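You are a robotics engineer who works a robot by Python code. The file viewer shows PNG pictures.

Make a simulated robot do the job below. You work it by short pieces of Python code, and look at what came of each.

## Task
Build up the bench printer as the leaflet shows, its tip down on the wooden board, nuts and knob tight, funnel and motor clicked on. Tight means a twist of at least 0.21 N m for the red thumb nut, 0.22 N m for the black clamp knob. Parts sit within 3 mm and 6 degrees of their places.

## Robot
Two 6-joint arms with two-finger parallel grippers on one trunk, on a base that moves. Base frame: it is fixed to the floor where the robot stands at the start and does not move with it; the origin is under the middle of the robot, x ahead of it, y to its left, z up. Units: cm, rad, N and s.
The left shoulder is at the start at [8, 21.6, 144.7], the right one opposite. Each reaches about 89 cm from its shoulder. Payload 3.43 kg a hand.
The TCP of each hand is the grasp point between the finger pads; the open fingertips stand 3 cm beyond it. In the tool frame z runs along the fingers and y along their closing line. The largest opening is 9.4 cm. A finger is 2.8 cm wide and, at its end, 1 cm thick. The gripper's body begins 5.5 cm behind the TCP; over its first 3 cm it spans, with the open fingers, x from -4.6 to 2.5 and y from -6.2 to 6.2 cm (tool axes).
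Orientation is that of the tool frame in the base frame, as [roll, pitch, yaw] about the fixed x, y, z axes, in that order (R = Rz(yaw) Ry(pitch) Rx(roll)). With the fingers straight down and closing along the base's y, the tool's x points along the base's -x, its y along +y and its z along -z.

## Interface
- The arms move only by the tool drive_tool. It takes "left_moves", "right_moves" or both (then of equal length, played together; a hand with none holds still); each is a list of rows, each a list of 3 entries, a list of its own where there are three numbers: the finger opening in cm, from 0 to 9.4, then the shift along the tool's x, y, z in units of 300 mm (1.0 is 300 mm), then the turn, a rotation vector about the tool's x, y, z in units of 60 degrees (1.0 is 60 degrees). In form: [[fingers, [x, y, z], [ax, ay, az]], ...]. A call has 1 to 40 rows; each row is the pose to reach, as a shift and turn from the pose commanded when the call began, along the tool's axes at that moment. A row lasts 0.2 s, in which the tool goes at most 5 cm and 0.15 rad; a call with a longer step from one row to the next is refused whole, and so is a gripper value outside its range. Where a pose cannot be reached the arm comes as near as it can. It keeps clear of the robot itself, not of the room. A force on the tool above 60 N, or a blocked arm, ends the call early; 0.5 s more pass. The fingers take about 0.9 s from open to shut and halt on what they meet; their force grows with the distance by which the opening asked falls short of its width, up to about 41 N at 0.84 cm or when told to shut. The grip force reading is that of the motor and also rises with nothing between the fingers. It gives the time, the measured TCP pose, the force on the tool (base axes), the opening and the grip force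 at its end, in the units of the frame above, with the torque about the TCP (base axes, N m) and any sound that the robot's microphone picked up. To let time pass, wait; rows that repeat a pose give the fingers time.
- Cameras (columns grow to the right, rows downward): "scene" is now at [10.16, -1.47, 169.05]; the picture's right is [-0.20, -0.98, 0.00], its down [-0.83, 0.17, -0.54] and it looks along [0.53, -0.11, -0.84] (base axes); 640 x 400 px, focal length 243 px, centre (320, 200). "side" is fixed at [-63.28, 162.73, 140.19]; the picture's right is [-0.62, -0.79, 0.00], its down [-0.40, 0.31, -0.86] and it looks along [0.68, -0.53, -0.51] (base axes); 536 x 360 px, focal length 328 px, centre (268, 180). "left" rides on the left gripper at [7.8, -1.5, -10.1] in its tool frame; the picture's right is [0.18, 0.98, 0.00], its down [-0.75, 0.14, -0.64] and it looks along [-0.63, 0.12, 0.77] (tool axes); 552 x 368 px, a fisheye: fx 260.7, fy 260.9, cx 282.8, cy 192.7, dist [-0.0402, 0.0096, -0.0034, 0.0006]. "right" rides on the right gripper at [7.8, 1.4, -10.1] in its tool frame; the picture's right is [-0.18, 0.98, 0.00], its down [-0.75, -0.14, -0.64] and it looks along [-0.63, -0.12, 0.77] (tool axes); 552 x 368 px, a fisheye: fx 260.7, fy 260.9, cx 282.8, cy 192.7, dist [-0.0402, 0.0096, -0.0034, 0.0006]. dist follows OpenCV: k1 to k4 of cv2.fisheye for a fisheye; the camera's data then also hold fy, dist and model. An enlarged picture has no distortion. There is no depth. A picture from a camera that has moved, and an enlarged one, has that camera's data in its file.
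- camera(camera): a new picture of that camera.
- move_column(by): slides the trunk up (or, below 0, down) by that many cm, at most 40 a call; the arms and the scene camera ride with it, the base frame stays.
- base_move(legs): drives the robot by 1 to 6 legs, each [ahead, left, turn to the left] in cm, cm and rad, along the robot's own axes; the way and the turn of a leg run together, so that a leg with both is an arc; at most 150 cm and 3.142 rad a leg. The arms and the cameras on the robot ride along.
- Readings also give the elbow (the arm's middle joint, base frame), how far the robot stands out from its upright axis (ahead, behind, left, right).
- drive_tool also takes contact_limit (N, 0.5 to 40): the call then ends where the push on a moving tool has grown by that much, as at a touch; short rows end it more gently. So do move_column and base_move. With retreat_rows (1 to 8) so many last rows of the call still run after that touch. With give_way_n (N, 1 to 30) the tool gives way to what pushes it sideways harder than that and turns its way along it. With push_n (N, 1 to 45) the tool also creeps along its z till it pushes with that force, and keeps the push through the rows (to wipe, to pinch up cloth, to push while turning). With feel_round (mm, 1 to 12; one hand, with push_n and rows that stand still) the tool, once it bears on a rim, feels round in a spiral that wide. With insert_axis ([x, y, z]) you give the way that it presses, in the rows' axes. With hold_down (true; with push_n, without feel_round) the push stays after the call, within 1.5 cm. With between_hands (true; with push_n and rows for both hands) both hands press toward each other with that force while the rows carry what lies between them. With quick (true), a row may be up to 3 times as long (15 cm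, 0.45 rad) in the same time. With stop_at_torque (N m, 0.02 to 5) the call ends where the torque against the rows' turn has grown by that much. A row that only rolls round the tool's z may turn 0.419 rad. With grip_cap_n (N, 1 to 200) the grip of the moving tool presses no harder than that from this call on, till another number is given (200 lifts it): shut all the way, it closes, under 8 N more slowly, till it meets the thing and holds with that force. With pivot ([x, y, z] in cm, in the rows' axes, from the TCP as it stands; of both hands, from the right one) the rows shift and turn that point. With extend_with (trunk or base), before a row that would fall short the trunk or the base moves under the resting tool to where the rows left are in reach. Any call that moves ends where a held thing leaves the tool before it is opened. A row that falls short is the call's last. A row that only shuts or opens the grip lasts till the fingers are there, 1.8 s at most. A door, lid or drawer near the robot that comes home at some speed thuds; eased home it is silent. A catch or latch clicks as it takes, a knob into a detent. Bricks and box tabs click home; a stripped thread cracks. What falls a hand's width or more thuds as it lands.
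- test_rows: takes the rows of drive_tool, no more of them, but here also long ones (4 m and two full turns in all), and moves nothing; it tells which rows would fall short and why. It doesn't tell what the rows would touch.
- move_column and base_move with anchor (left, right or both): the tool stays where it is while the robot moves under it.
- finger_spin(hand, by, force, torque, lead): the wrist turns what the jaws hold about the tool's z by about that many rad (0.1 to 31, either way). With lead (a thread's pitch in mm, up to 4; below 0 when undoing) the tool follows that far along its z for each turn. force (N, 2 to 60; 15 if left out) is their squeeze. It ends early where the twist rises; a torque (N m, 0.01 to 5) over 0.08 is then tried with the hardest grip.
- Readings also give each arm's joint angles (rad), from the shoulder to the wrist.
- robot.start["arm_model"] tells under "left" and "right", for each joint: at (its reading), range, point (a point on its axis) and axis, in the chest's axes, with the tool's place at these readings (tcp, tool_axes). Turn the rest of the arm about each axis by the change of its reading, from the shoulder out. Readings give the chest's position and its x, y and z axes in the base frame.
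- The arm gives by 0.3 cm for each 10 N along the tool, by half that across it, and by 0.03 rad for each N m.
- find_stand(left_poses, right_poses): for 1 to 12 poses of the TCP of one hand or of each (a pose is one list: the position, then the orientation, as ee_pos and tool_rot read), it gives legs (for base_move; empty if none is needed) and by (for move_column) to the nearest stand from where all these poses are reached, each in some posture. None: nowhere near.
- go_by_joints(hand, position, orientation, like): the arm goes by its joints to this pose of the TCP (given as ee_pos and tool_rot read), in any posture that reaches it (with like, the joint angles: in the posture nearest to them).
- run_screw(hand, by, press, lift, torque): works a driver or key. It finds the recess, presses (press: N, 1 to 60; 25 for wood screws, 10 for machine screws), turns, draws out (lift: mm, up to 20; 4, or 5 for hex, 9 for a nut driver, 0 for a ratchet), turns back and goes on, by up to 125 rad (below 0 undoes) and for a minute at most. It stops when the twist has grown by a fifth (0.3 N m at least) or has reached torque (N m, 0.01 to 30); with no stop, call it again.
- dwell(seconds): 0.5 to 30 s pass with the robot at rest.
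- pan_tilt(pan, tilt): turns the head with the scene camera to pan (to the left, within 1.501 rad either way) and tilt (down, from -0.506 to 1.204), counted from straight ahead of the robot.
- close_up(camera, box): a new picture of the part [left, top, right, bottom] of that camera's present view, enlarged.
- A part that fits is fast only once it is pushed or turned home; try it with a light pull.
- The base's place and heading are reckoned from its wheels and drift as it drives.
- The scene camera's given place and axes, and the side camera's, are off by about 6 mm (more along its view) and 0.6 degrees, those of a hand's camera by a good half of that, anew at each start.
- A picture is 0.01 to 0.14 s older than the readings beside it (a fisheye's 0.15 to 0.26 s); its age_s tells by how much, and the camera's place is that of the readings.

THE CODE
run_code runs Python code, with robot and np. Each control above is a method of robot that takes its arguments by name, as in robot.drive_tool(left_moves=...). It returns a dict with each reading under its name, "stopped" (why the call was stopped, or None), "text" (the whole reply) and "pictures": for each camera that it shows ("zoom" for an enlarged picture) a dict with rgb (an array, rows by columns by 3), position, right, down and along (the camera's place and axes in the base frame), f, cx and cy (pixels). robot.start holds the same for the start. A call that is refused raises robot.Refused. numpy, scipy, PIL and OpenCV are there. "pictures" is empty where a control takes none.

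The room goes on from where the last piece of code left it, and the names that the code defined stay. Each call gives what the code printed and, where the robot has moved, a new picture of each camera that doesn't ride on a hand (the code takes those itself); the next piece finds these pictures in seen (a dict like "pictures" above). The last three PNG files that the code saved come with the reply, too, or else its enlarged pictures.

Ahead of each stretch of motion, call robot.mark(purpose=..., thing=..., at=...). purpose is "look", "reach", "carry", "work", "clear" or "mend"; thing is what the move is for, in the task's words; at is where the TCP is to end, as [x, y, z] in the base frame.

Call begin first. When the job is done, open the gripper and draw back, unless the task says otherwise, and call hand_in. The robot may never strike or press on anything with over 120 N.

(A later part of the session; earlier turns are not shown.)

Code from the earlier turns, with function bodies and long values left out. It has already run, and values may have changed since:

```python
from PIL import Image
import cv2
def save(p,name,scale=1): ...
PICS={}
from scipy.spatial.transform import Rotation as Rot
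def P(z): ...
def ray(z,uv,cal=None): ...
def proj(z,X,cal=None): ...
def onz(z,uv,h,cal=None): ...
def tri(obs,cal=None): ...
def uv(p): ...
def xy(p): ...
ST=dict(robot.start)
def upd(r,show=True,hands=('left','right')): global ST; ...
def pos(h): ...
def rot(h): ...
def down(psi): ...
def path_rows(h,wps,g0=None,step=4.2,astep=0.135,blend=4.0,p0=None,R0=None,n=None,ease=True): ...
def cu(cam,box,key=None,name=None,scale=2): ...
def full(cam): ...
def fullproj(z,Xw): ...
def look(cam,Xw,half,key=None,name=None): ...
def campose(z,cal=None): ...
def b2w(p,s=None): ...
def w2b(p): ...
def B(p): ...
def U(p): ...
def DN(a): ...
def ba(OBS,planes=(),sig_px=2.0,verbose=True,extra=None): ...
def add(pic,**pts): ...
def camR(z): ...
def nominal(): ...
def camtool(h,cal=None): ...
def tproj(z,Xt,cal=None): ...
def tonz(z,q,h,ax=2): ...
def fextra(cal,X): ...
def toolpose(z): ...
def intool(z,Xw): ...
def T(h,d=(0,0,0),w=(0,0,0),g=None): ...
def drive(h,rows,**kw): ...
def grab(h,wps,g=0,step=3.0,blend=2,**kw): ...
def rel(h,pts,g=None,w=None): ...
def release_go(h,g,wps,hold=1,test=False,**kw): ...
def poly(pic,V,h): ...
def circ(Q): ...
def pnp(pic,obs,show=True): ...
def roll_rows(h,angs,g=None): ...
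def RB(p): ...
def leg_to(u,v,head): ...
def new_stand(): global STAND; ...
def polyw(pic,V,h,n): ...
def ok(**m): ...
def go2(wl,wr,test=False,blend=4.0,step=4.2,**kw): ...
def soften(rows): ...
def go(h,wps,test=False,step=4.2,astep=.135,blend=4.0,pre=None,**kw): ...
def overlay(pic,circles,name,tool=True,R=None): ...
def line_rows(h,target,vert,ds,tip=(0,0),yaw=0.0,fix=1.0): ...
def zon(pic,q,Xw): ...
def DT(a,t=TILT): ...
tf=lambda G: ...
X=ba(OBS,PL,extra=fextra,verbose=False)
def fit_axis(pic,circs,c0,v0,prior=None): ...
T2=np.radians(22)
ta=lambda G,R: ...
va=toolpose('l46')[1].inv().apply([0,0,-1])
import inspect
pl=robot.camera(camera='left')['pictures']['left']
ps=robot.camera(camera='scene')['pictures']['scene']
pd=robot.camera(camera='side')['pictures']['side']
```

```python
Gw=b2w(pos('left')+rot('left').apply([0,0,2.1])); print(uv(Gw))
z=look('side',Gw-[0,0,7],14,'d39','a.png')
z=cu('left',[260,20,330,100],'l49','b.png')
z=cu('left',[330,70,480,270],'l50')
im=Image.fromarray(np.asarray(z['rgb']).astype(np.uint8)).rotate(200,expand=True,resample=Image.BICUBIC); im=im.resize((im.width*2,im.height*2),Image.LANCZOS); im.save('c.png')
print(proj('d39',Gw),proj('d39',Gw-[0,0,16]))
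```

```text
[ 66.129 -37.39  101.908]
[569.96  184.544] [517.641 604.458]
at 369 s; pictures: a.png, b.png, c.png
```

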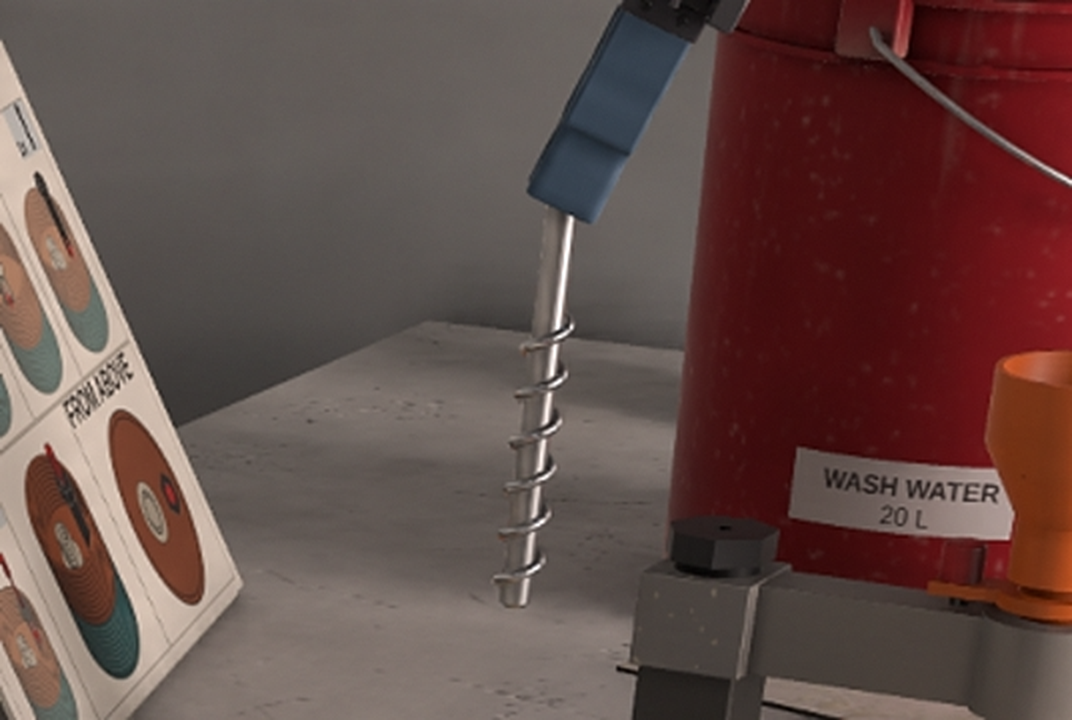

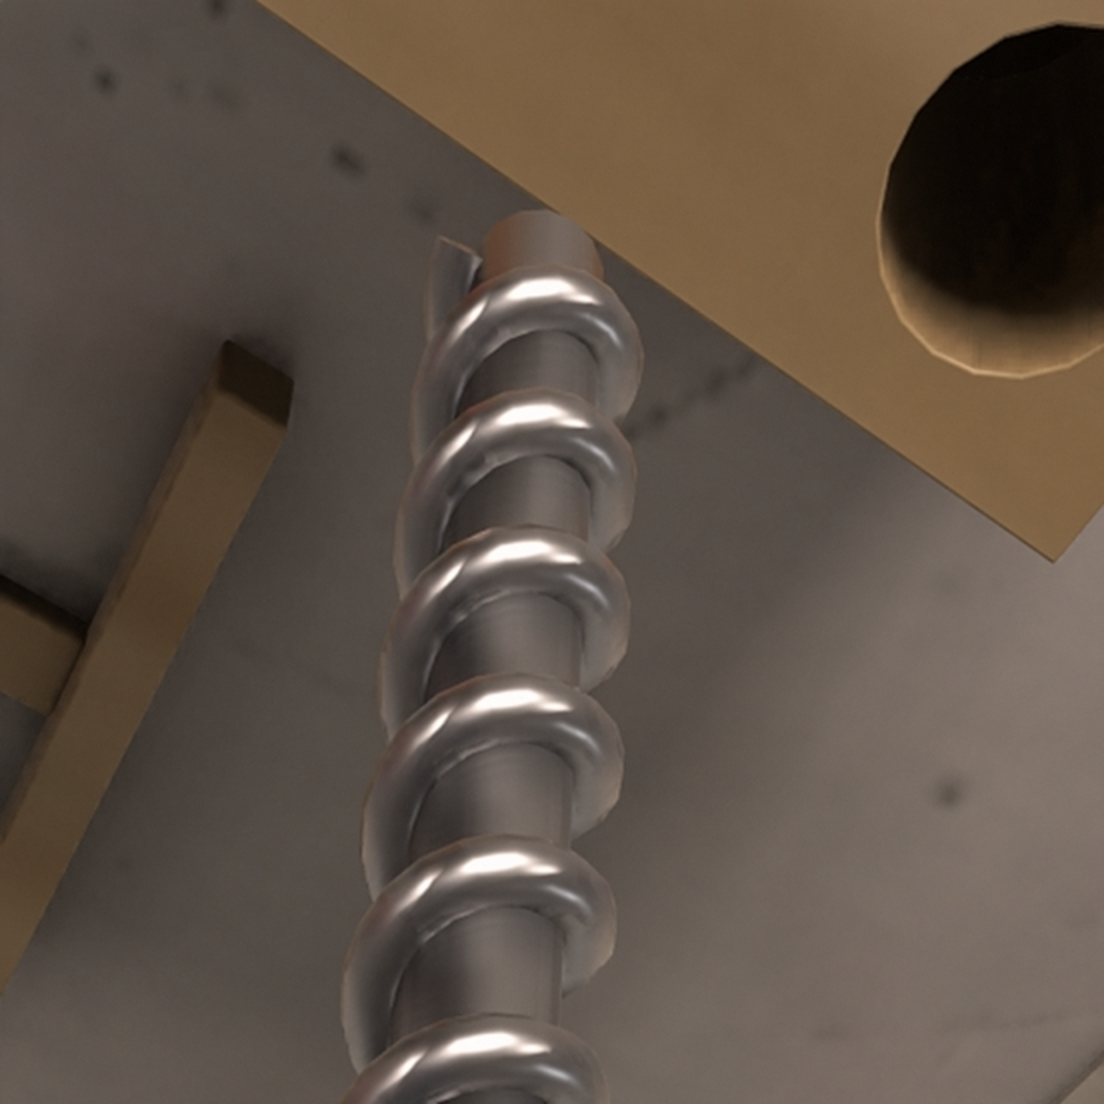

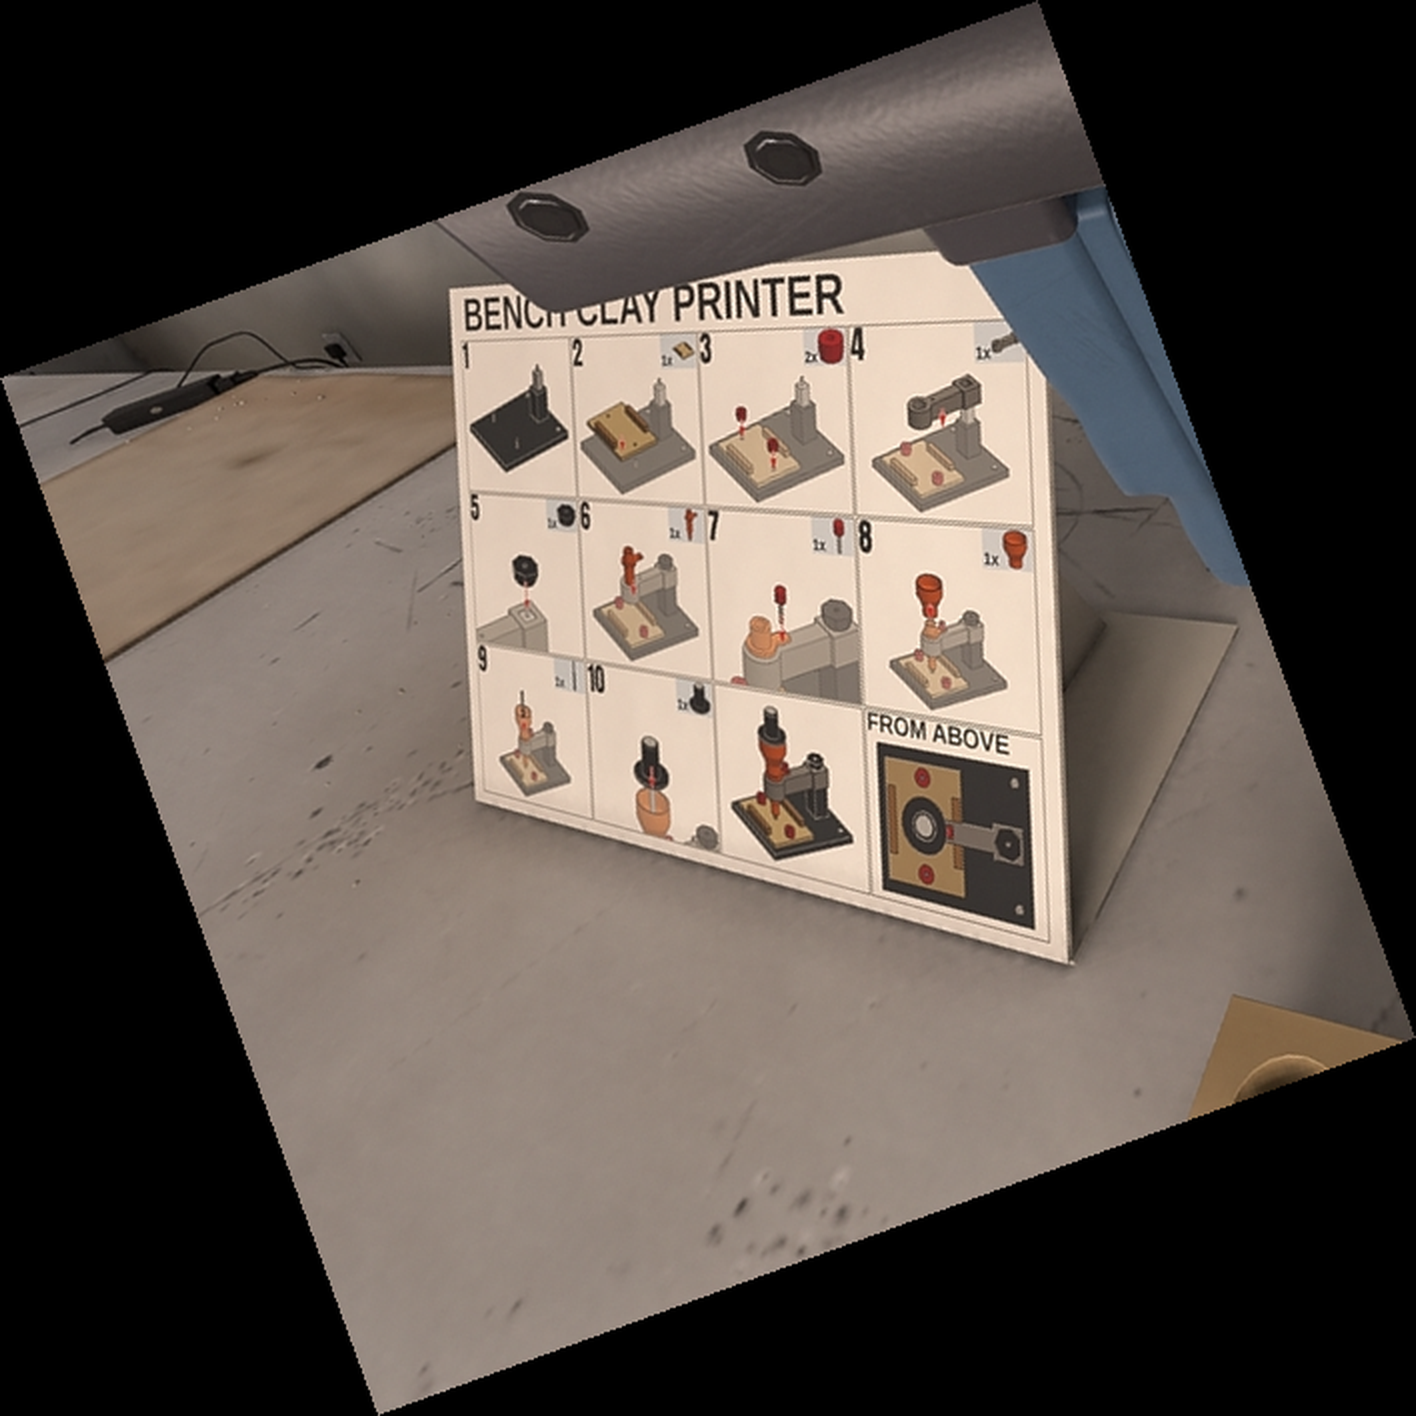

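```python
Gt=np.array([0,0,2.1])
tipT=tonz('l49',(541,262),(Gt+16*va)[2]); print(tipT, Gt+16*va)
overlay('l49',[(Gt+16*va,.575),(Gt+8*va,.575),(tipT,.575)],'a.png',R=Rot.from_rotvec([0,T2,0]))
Rb=DT(-10,T2)
for up in (4,5,6):
    dz=np.array([0,0,up])
    for nm,h,wps in [('L over',"left",[(ta([51.3,-61.15,110.2],Rb)-dz,Rb,None)]),('L low','left',[(ta([51.3,-61.15,93.],Rb)-dz,Rb,None)]),
                     ('R over','right',[(B([51.3,-61.15,103])-dz,DN(20),None)]),('R low','right',[(B([51.3,-61.15,95])-dz,DN(20),None)])]:
        try: go(h,wps,test=True); print(up,nm,'ok')
        except Exception as e: print(up,nm,str(e)[:200])
```

```text
[ 6.026  0.041 16.925] [ 6.019  0.047 16.925]
9 rows ok
4 L over ok
10 rows ok
4 L low ok
22 rows ok
4 R over ok
22 rows ok
4 R low ok
9 rows ok
5 L over ok
10 rows ok
5 L low ok
22 rows ok
5 R over ok
22 rows ok
5 R low ok
9 rows ok
6 L over ok
10 rows ok
6 L low ok
22 rows ok
6 R over ok
22 rows ok
6 R low ok
at 369 s; pictures: scene, side, a.png
```

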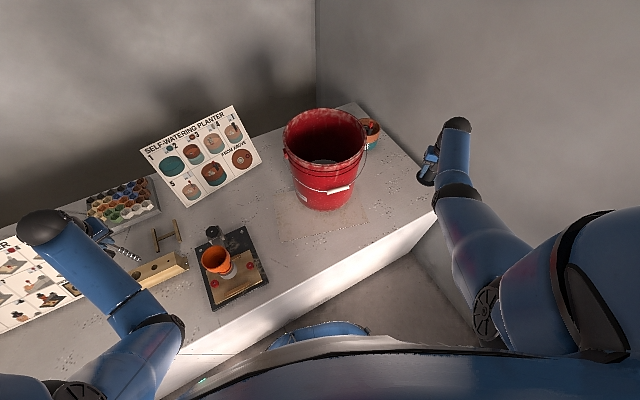

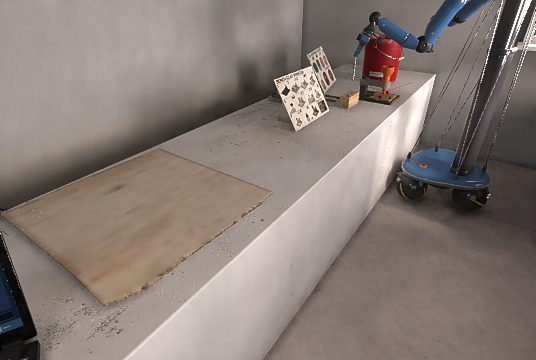

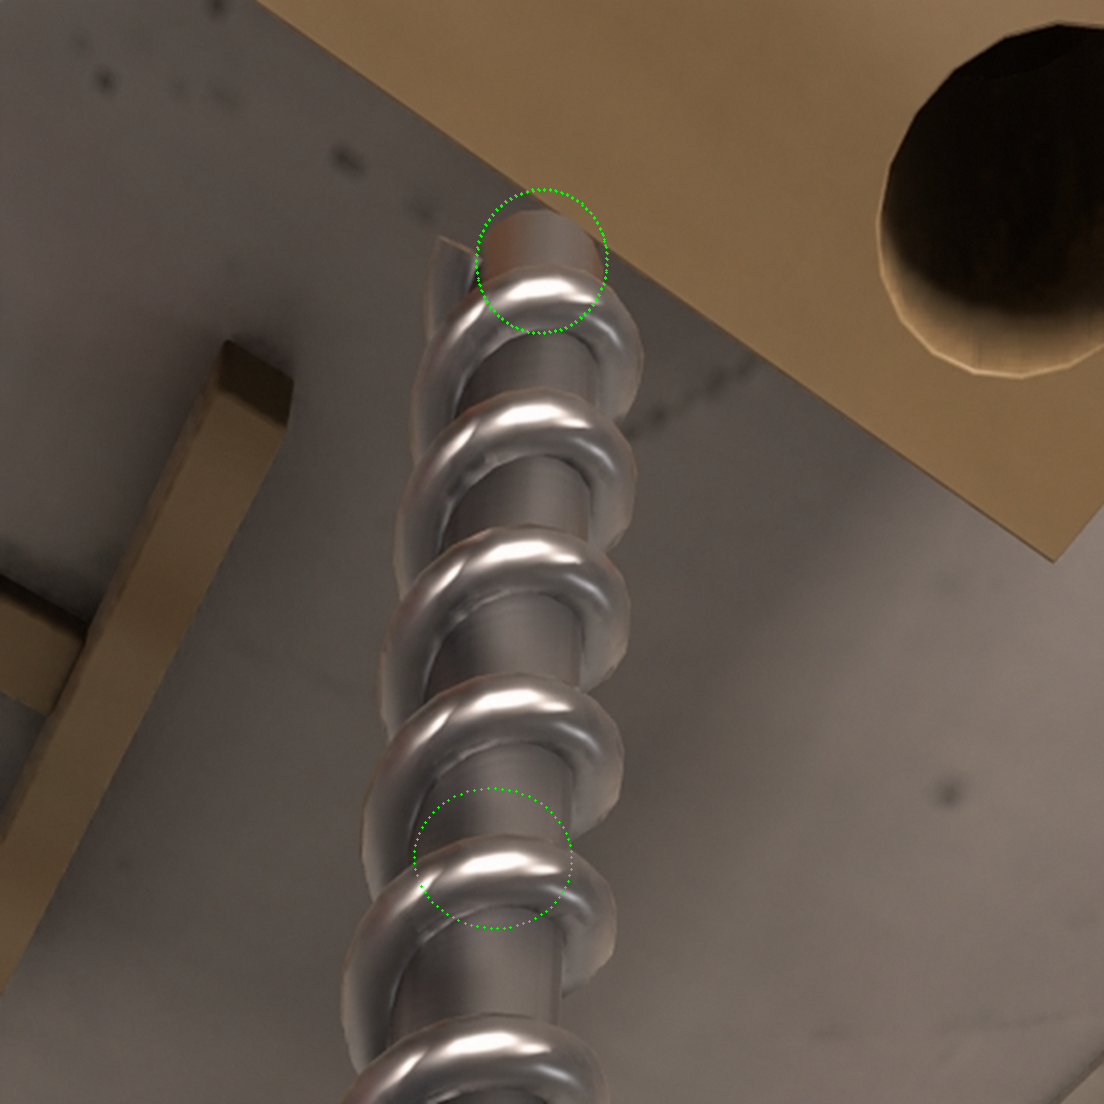

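```python
tgt=ta([51.28,-61.15,104.6],Rb)
robot.mark(purpose='carry',thing='auger',at=tgt.tolist())
upd(robot.move_column(by=4.5))
Rm=DT(8,T2)
go('left',[(ta([60.5,-46.5,110.3],Rm),Rm,None),(ta([51.28,-61.15,110.3],Rb),Rb,None),(tgt,Rb,None)],step=3.2,blend=2.8)
Gw=b2w(pos('left')+rot('left').apply(Gt)); print(uv(Gw), U(pos('left')+rot('left').apply(Gt+16*va)))
z=look('side',X['barP']+[0,0,7],16,'d40','a.png')
z=cu('left',[235,0,360,110],'l51','b.png')
z=look('scene',X['barP']+[0,0,4],8,'s60','c.png')
```

```text
clock: 369.7 | left_ee_pos: [73.99, -16.08, 108.46] | left_tool_rot: [-3.14, 0.384, -2.498] | left_contact_force: [-0.1, -0.4, -1.6] | left_ft_torque: [0.0, 0.05, -0.04] | left_gripper_width: 1.1 | left_finger_force: 40.7 | right_ee_pos: [83.02, -122.94, 99.87] | right_tool_rot: [3.14, 0.001, 2.572] | right_contact_force: [0.1, 0.4, -2.2] | right_ft_torque: [-0.01, -0.03, -0.01] | right_gripper_width: 4.14 | right_finger_force: 40.6 | trunk travel left (down, up): [-80.3, 3.7] | robot x, y, heading: [23.76, -68.75, -0.003] | chest position: [24.06, -68.72, 147.01] | stops so far: 1
clock: 372.5 | left_ee_pos: [66.22, -42.81, 106.46] | left_tool_rot: [3.141, 0.389, -3.021] | left_contact_force: [0.6, -1.2, -1.5] | left_ft_torque: [0.0, 0.05, 0.02] | left_gripper_width: 1.1 | left_finger_force: 41.1 | left joints allow a turn about the tool's z of: [2.967, -2.967] | trunk travel left (down, up): [-80.3, 3.7] | robot x, y, heading: [23.76, -68.75, -0.003] | chest position: [24.03, -68.63, 147.16] | stops so far: 1
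[ 51.037 -61.069 104.513] [ 51.098 -61.024  88.513]
at 373 s; pictures: scene, side, a.png, b.png, c.png
```

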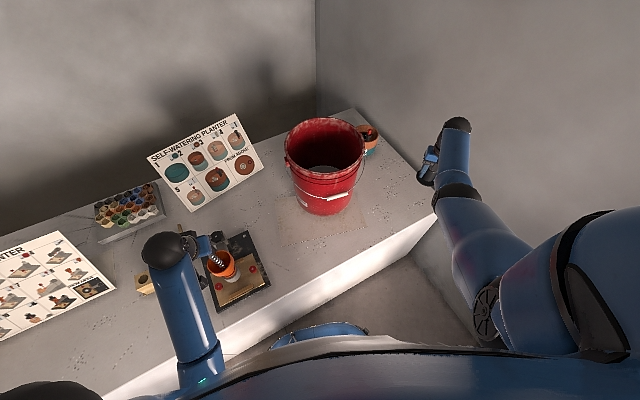

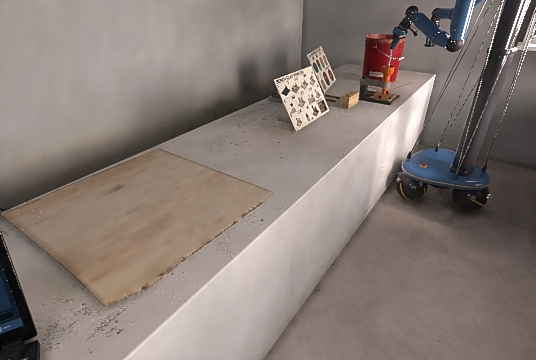

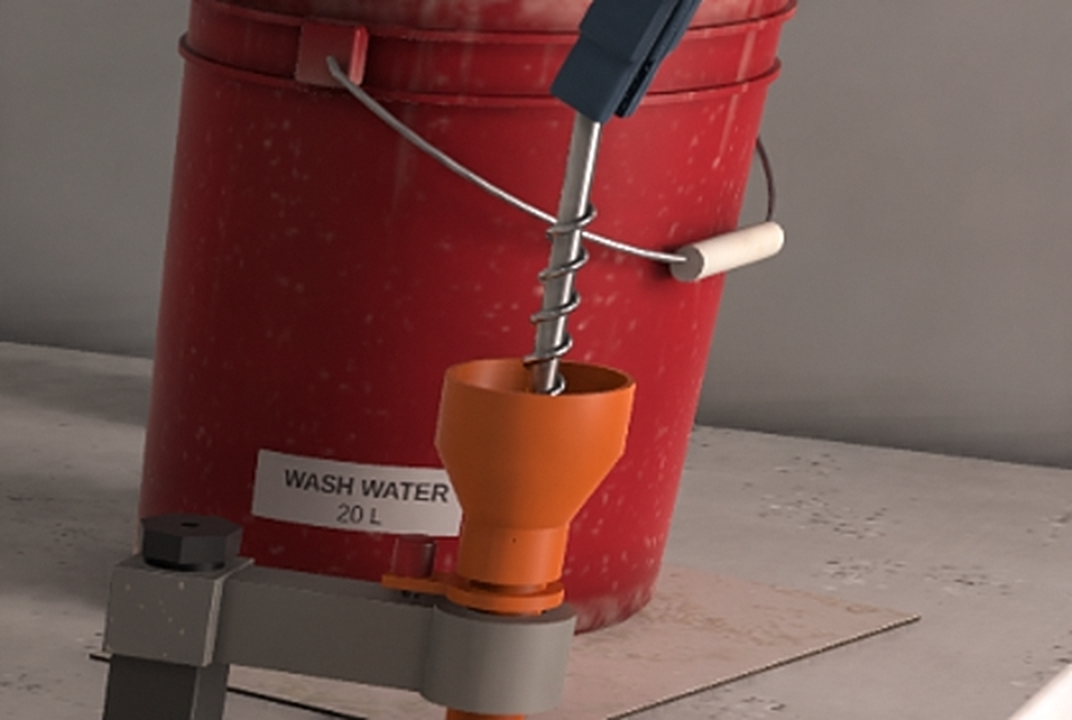

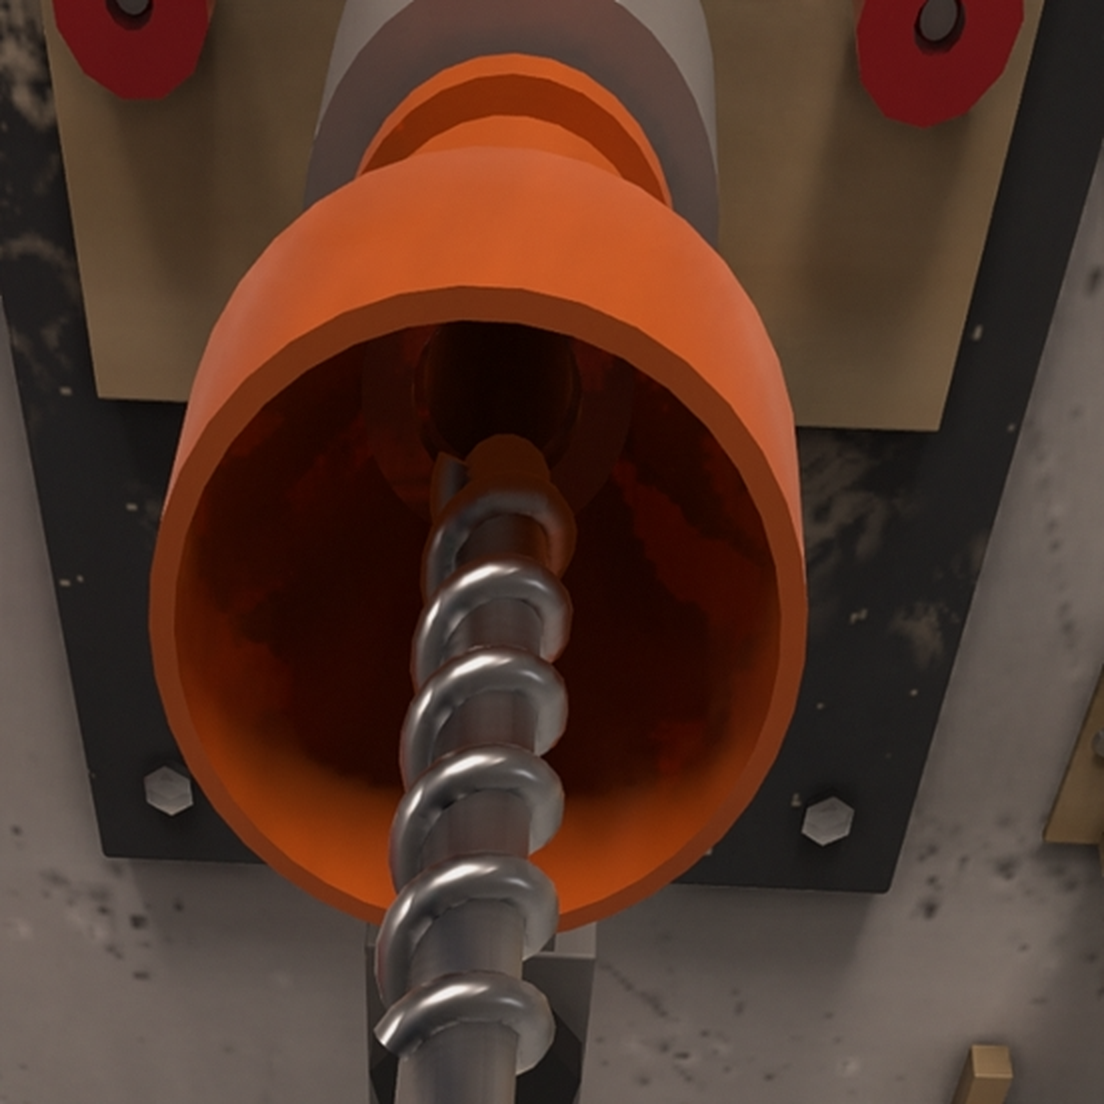

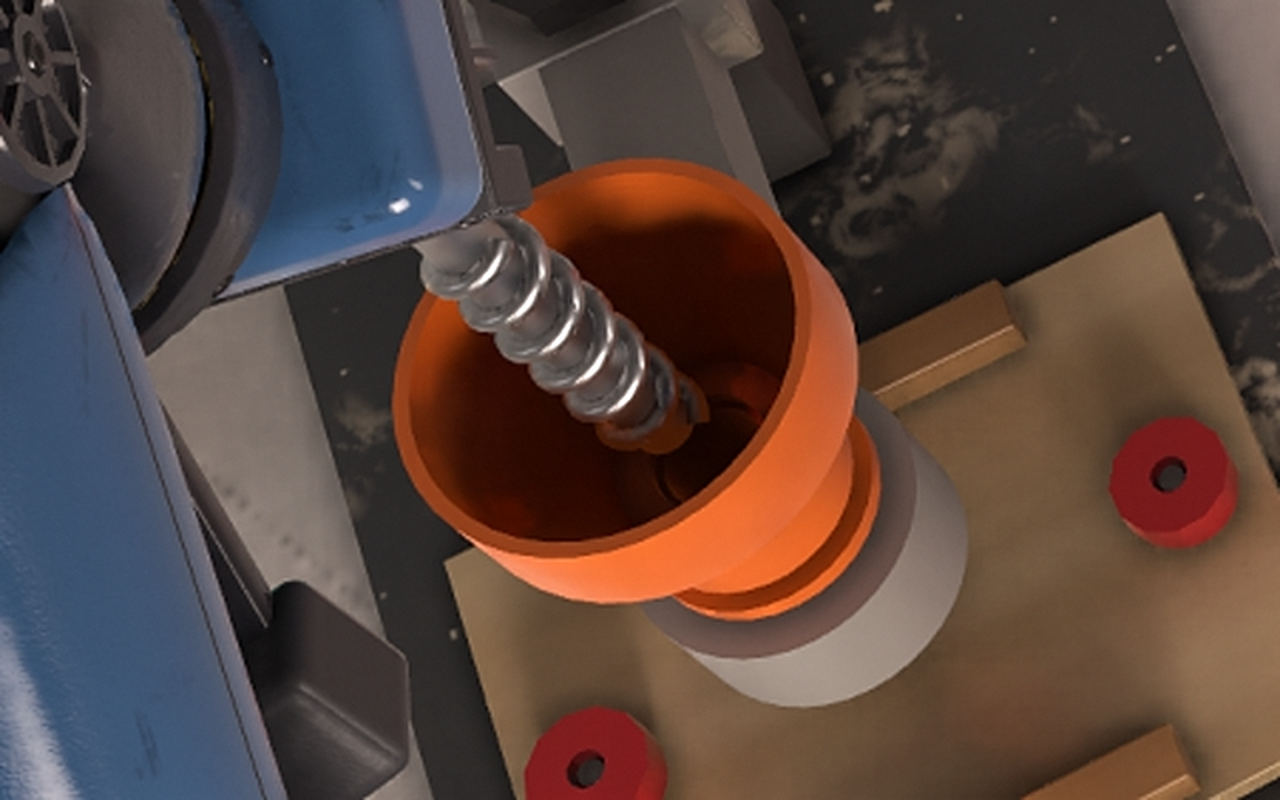

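```python
pnp('l51',{'studL':(938,17),'boltL':(827,822),'boltR':(168,792),'bBL':(889,893),'bBR':(103,856)})
for k in ['k6','k11','k12','studR']: print(k,proj('l51',X[k]))
p,R=toolpose('l51'); print('G',uv(p+R.apply(Gt)),'tip',uv(p+R.apply(Gt+16*va)))
rim=[(485,286),(150,610),(807,620),(570,931),(375,922),(250,375),(730,400),(215,810),(760,785)]
Q=[uv(onz('l51',q,92.45)) for q in rim]; print(circ(Q))
z=PICS['l51']; im=np.asarray(z['rgb']).astype(float); im=(255*(im/255)**.45).astype(np.uint8)
im=cv2.resize(im,None,fx=2,fy=2,interpolation=cv2.INTER_LANCZOS4)
x0,y0,s=330,290,3
im=cv2.resize(im[y0:y0+330,x0:x0+340],None,fx=s,fy=s,interpolation=cv2.INTER_CUBIC)
t=np.linspace(0,2*np.pi,49); C=np.c_[np.cos(t),np.sin(t),0*t]
for c,r,col in [(X['barP'],1.04,(0,255,0)),(p+R.apply(Gt+16*va),.55,(0,255,255))]:
    for q in proj(z,c+r*C): cv2.circle(im,(int((q[0]-x0)*s),int((q[1]-y0)*s)),1,col,-1)
Image.fromarray(im).save('a.png')
z=PICS['s60']; im=np.asarray(z['rgb']).astype(float); im=(255*(im/255)**.45).astype(np.uint8)
im=cv2.resize(im,None,fx=2,fy=2,interpolation=cv2.INTER_LANCZOS4)
x0,y0,s=540,290,4
im=cv2.resize(im[y0:y0+260,x0:x0+280],None,fx=s,fy=s,interpolation=cv2.INTER_CUBIC)
for c,r,col in [(X['barP'],1.04,(0,255,0)),(p+R.apply(Gt+16*va),.55,(0,255,255))]:
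    for q in proj(z,c+r*C): cv2.circle(im,(int((q[0]-x0)*s),int((q[1]-y0)*s)),1,col,-1)
Image.fromarray(im).save('b.png')
```

```text
view [-0.11   0.068  0.145] [ 0.005 -0.007 -0.013] res [ 0.6 -0.3  1.6  0.6  0.1  0.9 -1.8 -0.5 -0.8 -0.2]
k6 [777.464 687.295]
k11 [705.519 851.782]
k12 [977.797 332.986]
studR [129.961  -8.703]
G [ 51.034 -60.973 104.66 ] tip [ 51.107 -60.914  88.66 ]
(array([ 51.448, -61.178,  92.45 ]), np.float64(7.975))
at 373 s; pictures: a.png, b.png
```

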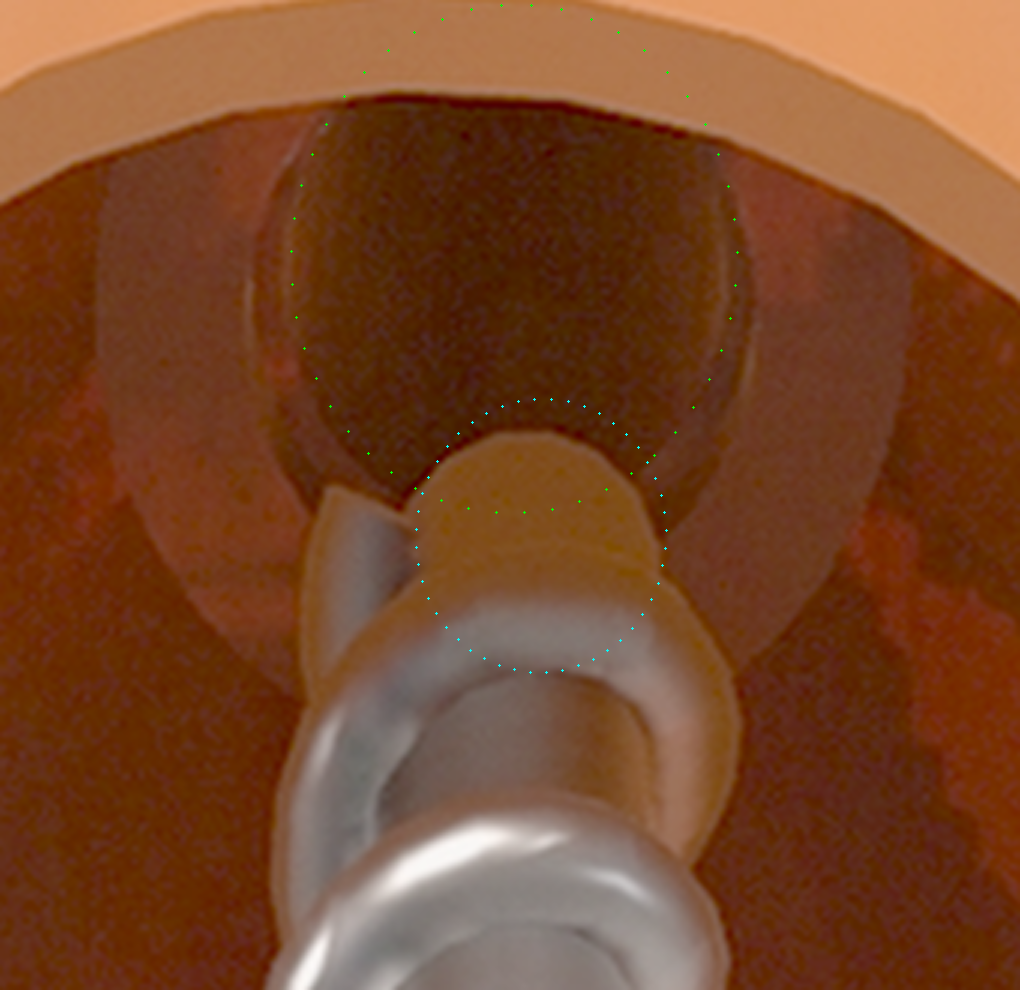

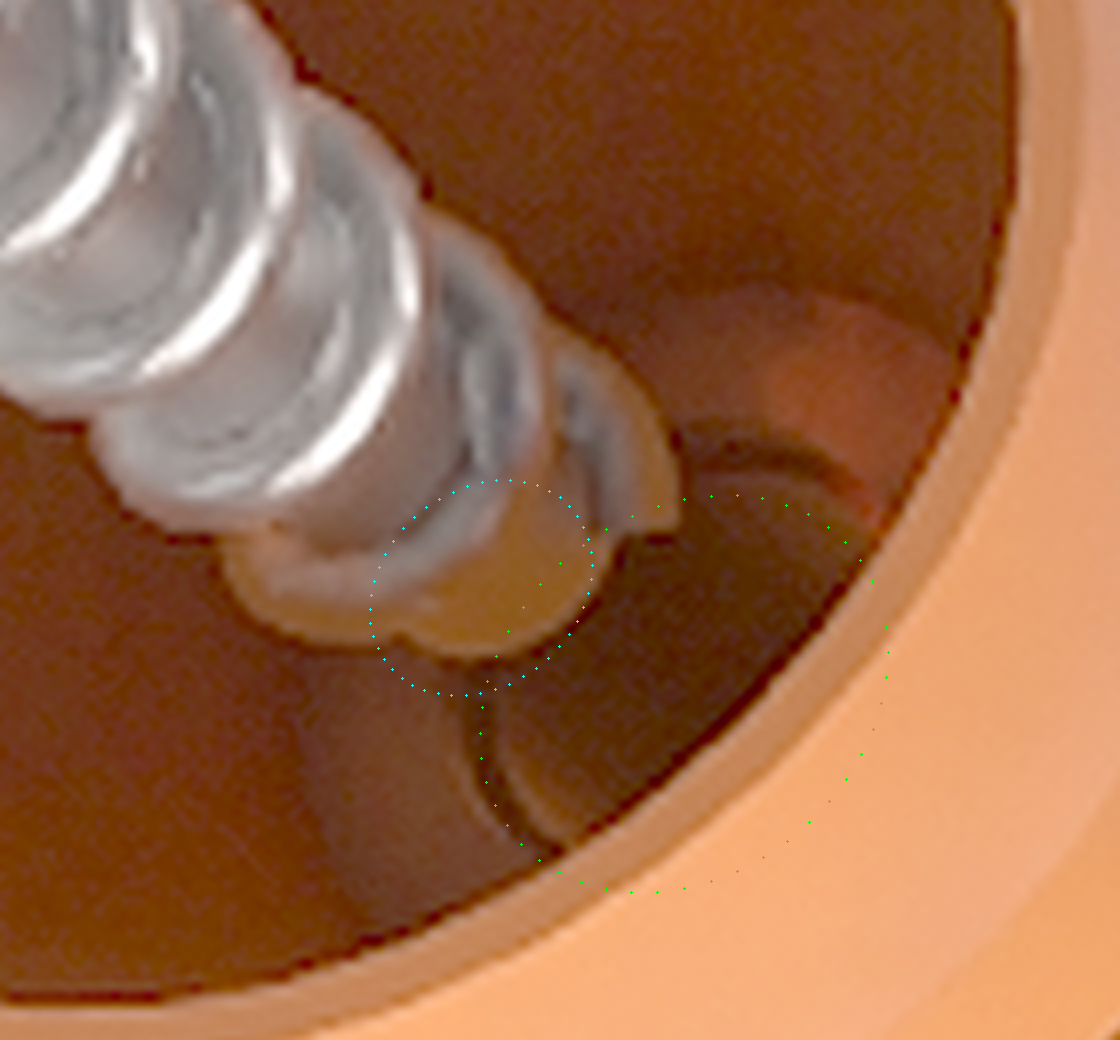

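```python
p,R=toolpose('l51')
tipW=xy([51.13,-60.96,88.85]); Gw=p+R.apply(Gt); LA=np.linalg.norm(tipW-Gw); d0=(tipW-Gw)/LA
o=xy([51.29,-61.16,86.05]); d1=xy([51.29-.008,-61.16,85.05])-o; d1/=np.linalg.norm(d1)
dR=Rot.from_rotvec(np.cross(d0,d1)); R1=dR*R; w=(R.inv()*R1).as_rotvec(); tipT=R.inv().apply(tipW-p)
pts=[]
for zt in [88.3,87.5,86.9,86.4,85.9,85.3,84.5,83.5,82,80.5,79.3,78.4,77.8,77.3,76.9,76.5,76.1]:
    tw=o+d1*(86.05-zt); pts.append(np.r_[R.inv().apply(tw-R1.apply(tipT)-p),w])
print(LA,w,pts[0],pts[-1])
rows=rel('left',pts); ok(left_moves=rows)
robot.mark(purpose='carry',thing='auger',at=(pos('left')+rot('left').apply(pts[-1][:3])).tolist())
r=drive('left',rows,contact_limit=5)
print('tip',U(pos('left')+rot('left').apply(tipT)))
z=look('side',X['barP']+[0,0,0],16,'d41','a.png')
z=cu('left',[190,0,400,230],'l52','b.png')
```

```text
15.80981062331007 [ 0.003  0.014 -0.001] [-0.214 -0.108  0.671  0.003  0.014 -0.001] [ 4.507 -0.143 11.921  0.003  0.014 -0.001]
clock: 377.9 | left_ee_pos: [66.67, -43.06, 95.61] | left_tool_rot: [-3.137, 0.373, -3.018] | left_contact_force: [-1.2, 1.0, -1.3] | left_ft_torque: [0.0, 0.09, 0.04] | left_gripper_width: 1.11 | left_finger_force: 40.3 | left joints allow a turn about the tool's z of: [2.967, -2.967] | trunk travel left (down, up): [-80.3, 3.7] | robot x, y, heading: [23.77, -68.75, -0.003] | chest position: [24.06, -68.61, 147.16] | stops so far: 1 | stopped in row 15 (left hand): the force on the tool changed by as much as was asked; the commanded pose now lies on the row's line, as far along as the tool got
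tip [ 51.184 -61.474  77.841]
at 378 s; pictures: scene, side, a.png, b.png
```

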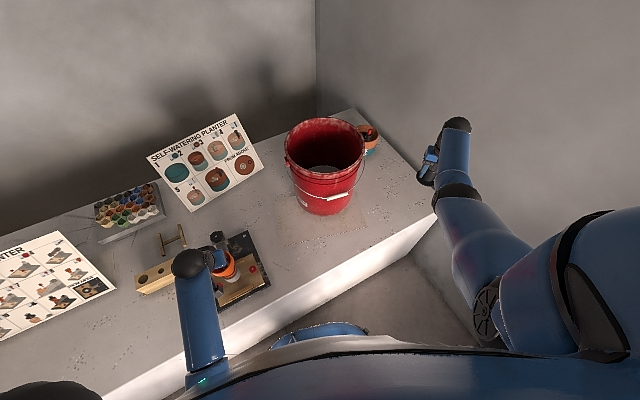

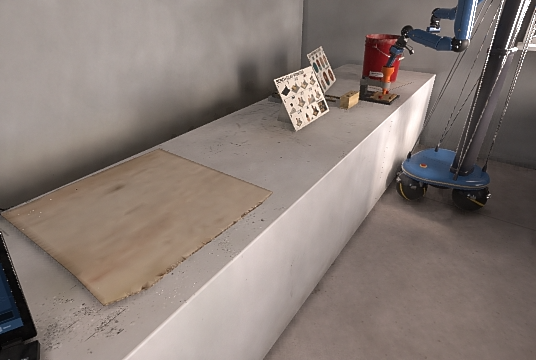

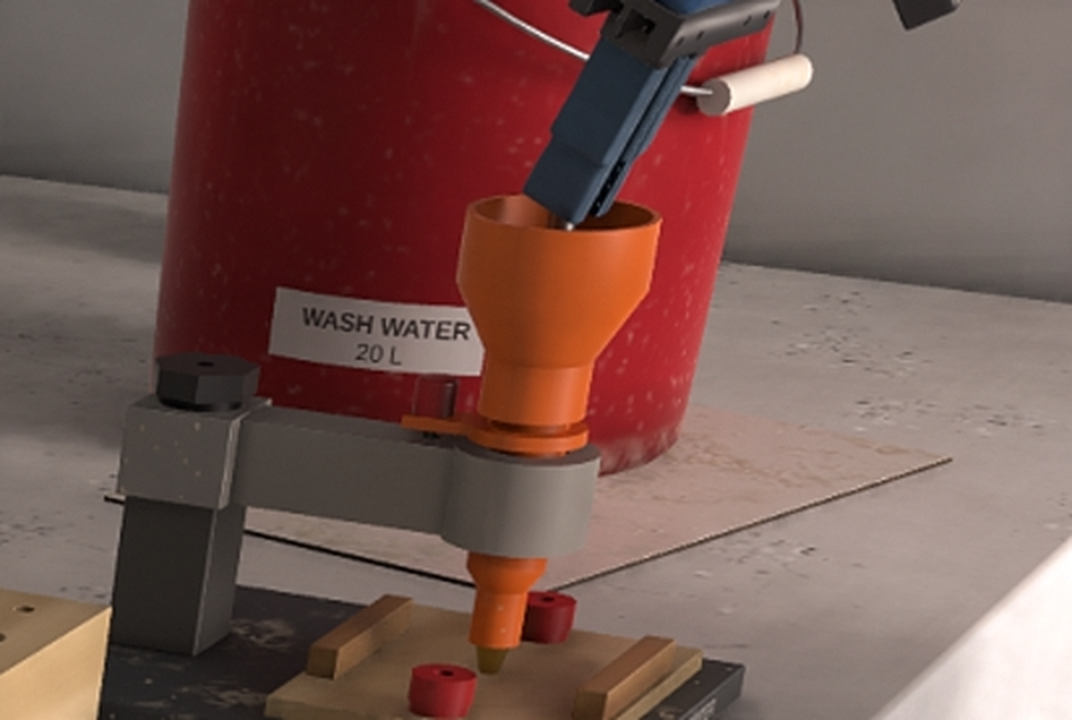

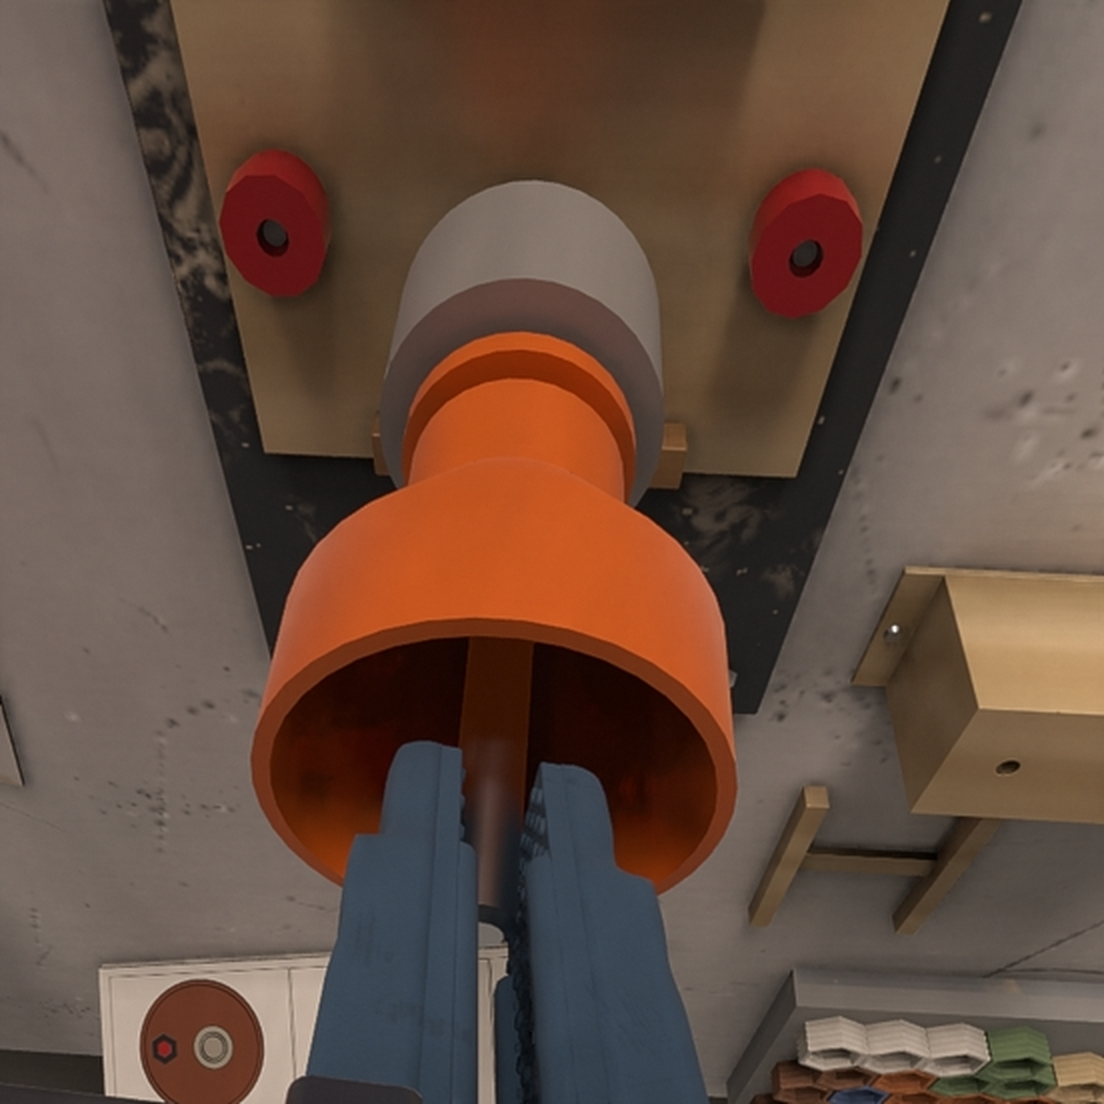

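```python
pl=robot.camera(camera='left')['pictures']['left']; save(pl,'a.png',2)
z=cu('scene',[0,280,100,340],'s61','b.png')
print([k for k in PICS if k[0] in 'sl'][:200])
```

```text
['sA', 'sB', 'sC', 'lA', 'lB', 'sD', 'l1', 's1', 's2', 's3', 's4', 'lf94a', 'lf94b', 'lf94', 'l2', 'l2b', 'lf40', 's5', 'l3', 'l4', 'l5', 'l6', 's6', 'l7', 's7', 'l8', 'l9', 'l10', 'l10b', 'l10c', 'l11', 'l11b', 'l12', 'l13', 's8', 's9', 's10', 's11', 'l14', 'l15', 'l16', 's12', 'l17', 's13', 'l18', 'l18b', 'l19b', 'l20', 'l21', 's14', 'l22', 's15', 'l24', 'l25', 'l25b', 'l26', 'l27', 's16', 'l28', 's17', 'l29', 'l30', 'l31', 's18', 'l32', 'l33', 's19', 'l34', 's20', 'l35', 'l36', 'l36b', 'l37', 's21', 's22', 'l38', 'l39', 'l40', 'l41', 'l42', 's23', 'l43', 's24', 'l44', 'l45', 'l46', 's25', 'l47', 'l48', 'l49', 'l50', 'l51', 's60', 'l52', 's61']
at 378 s; pictures: a.png, b.png
```

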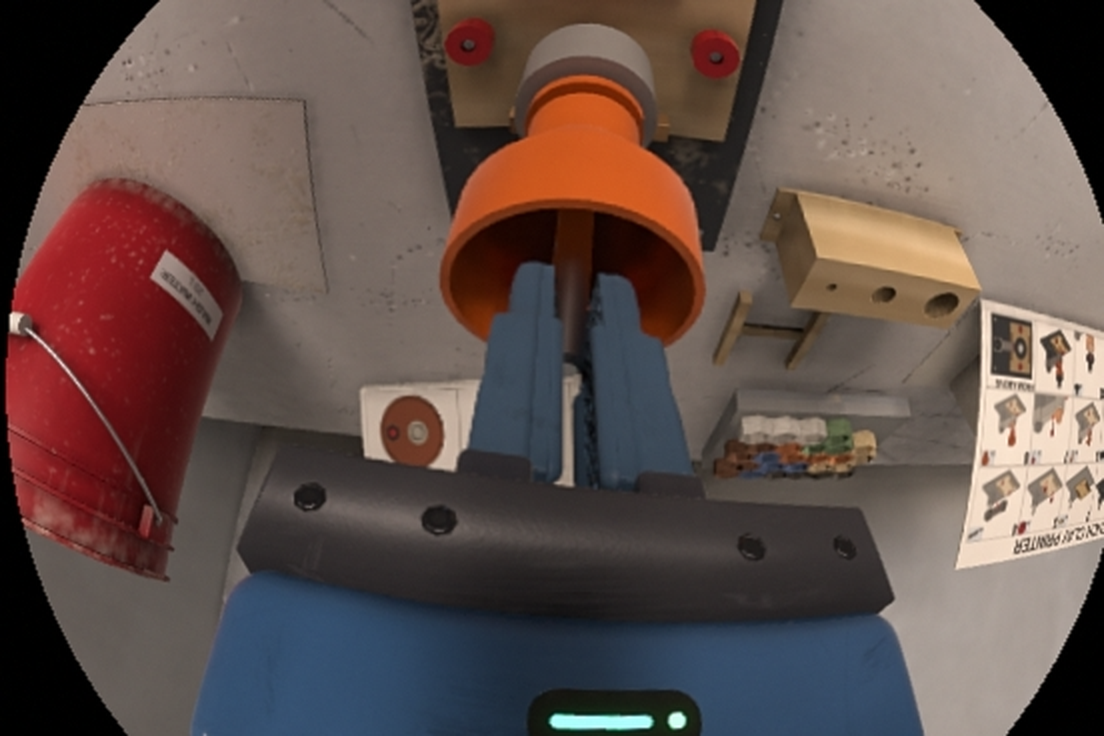

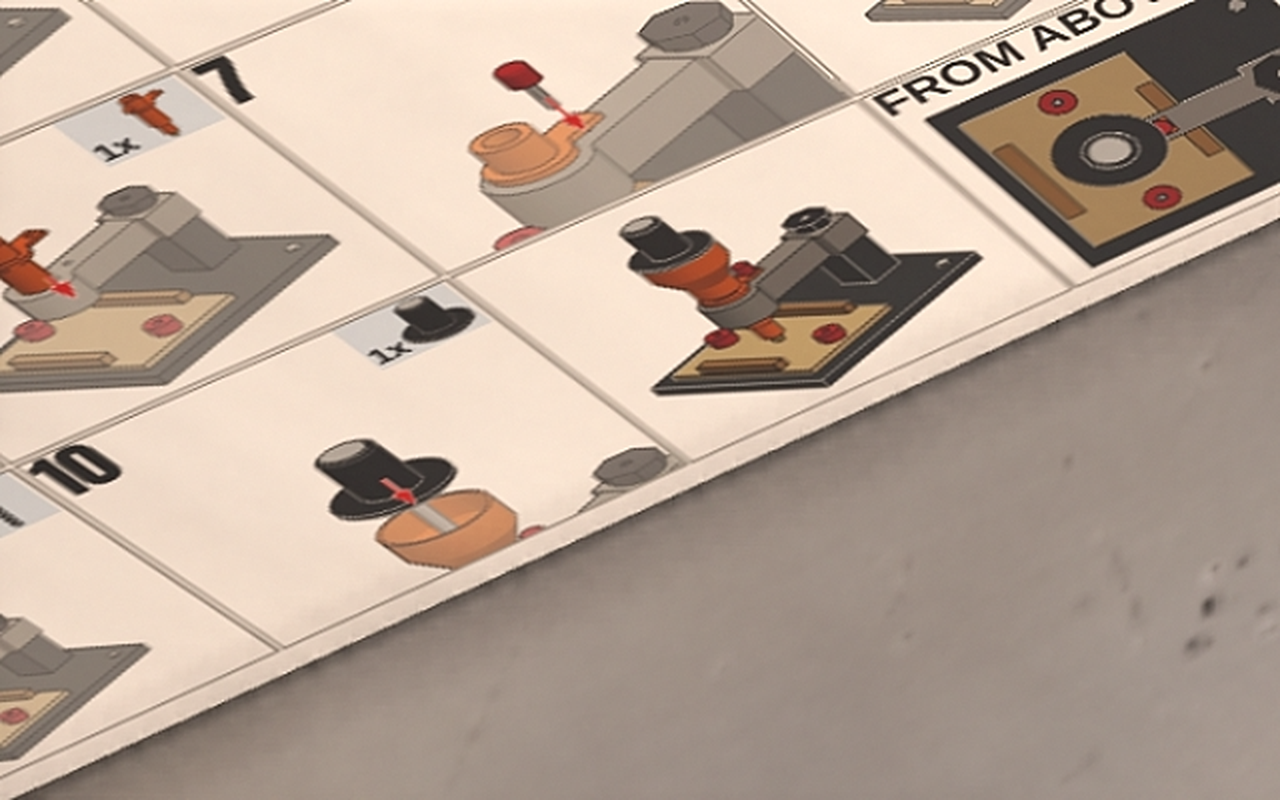

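```python
p0=pos('left'); end=ta([48,-41,102],Rb)
robot.mark(purpose='clear',thing='auger',at=end.tolist())
go('left',[(p0+[0,0,6.0],None,None),(end,None,None)],pre=2.8,blend=2.5,step=3.8)
top=xy([51.3,-61.17,94])
z=look('side',top-[0,0,1],7,'d42','a.png')
z=look('scene',top-[0,0,2],7,'s62','b.png')
z=look('left',top-[0,0,9],14,'l53','c.png')
```

```text
clock: 380.7 | left_ee_pos: [57.42, -24.28, 104.07] | left_tool_rot: [-3.135, 0.372, -3.017] | left_contact_force: [0.5, -1.0, 0.6] | left_ft_torque: [0.01, 0.02, -0.03] | left_gripper_width: 2.81 | left_finger_force: 0.1 | left joints allow a turn about the tool's z of: [2.269, -3.665] | trunk travel left (down, up): [-80.3, 3.7] | robot x, y, heading: [23.76, -68.75, -0.003] | chest position: [24.01, -68.66, 147.16] | stops so far: 1
at 381 s; pictures: scene, side, a.png, b.png, c.png
```

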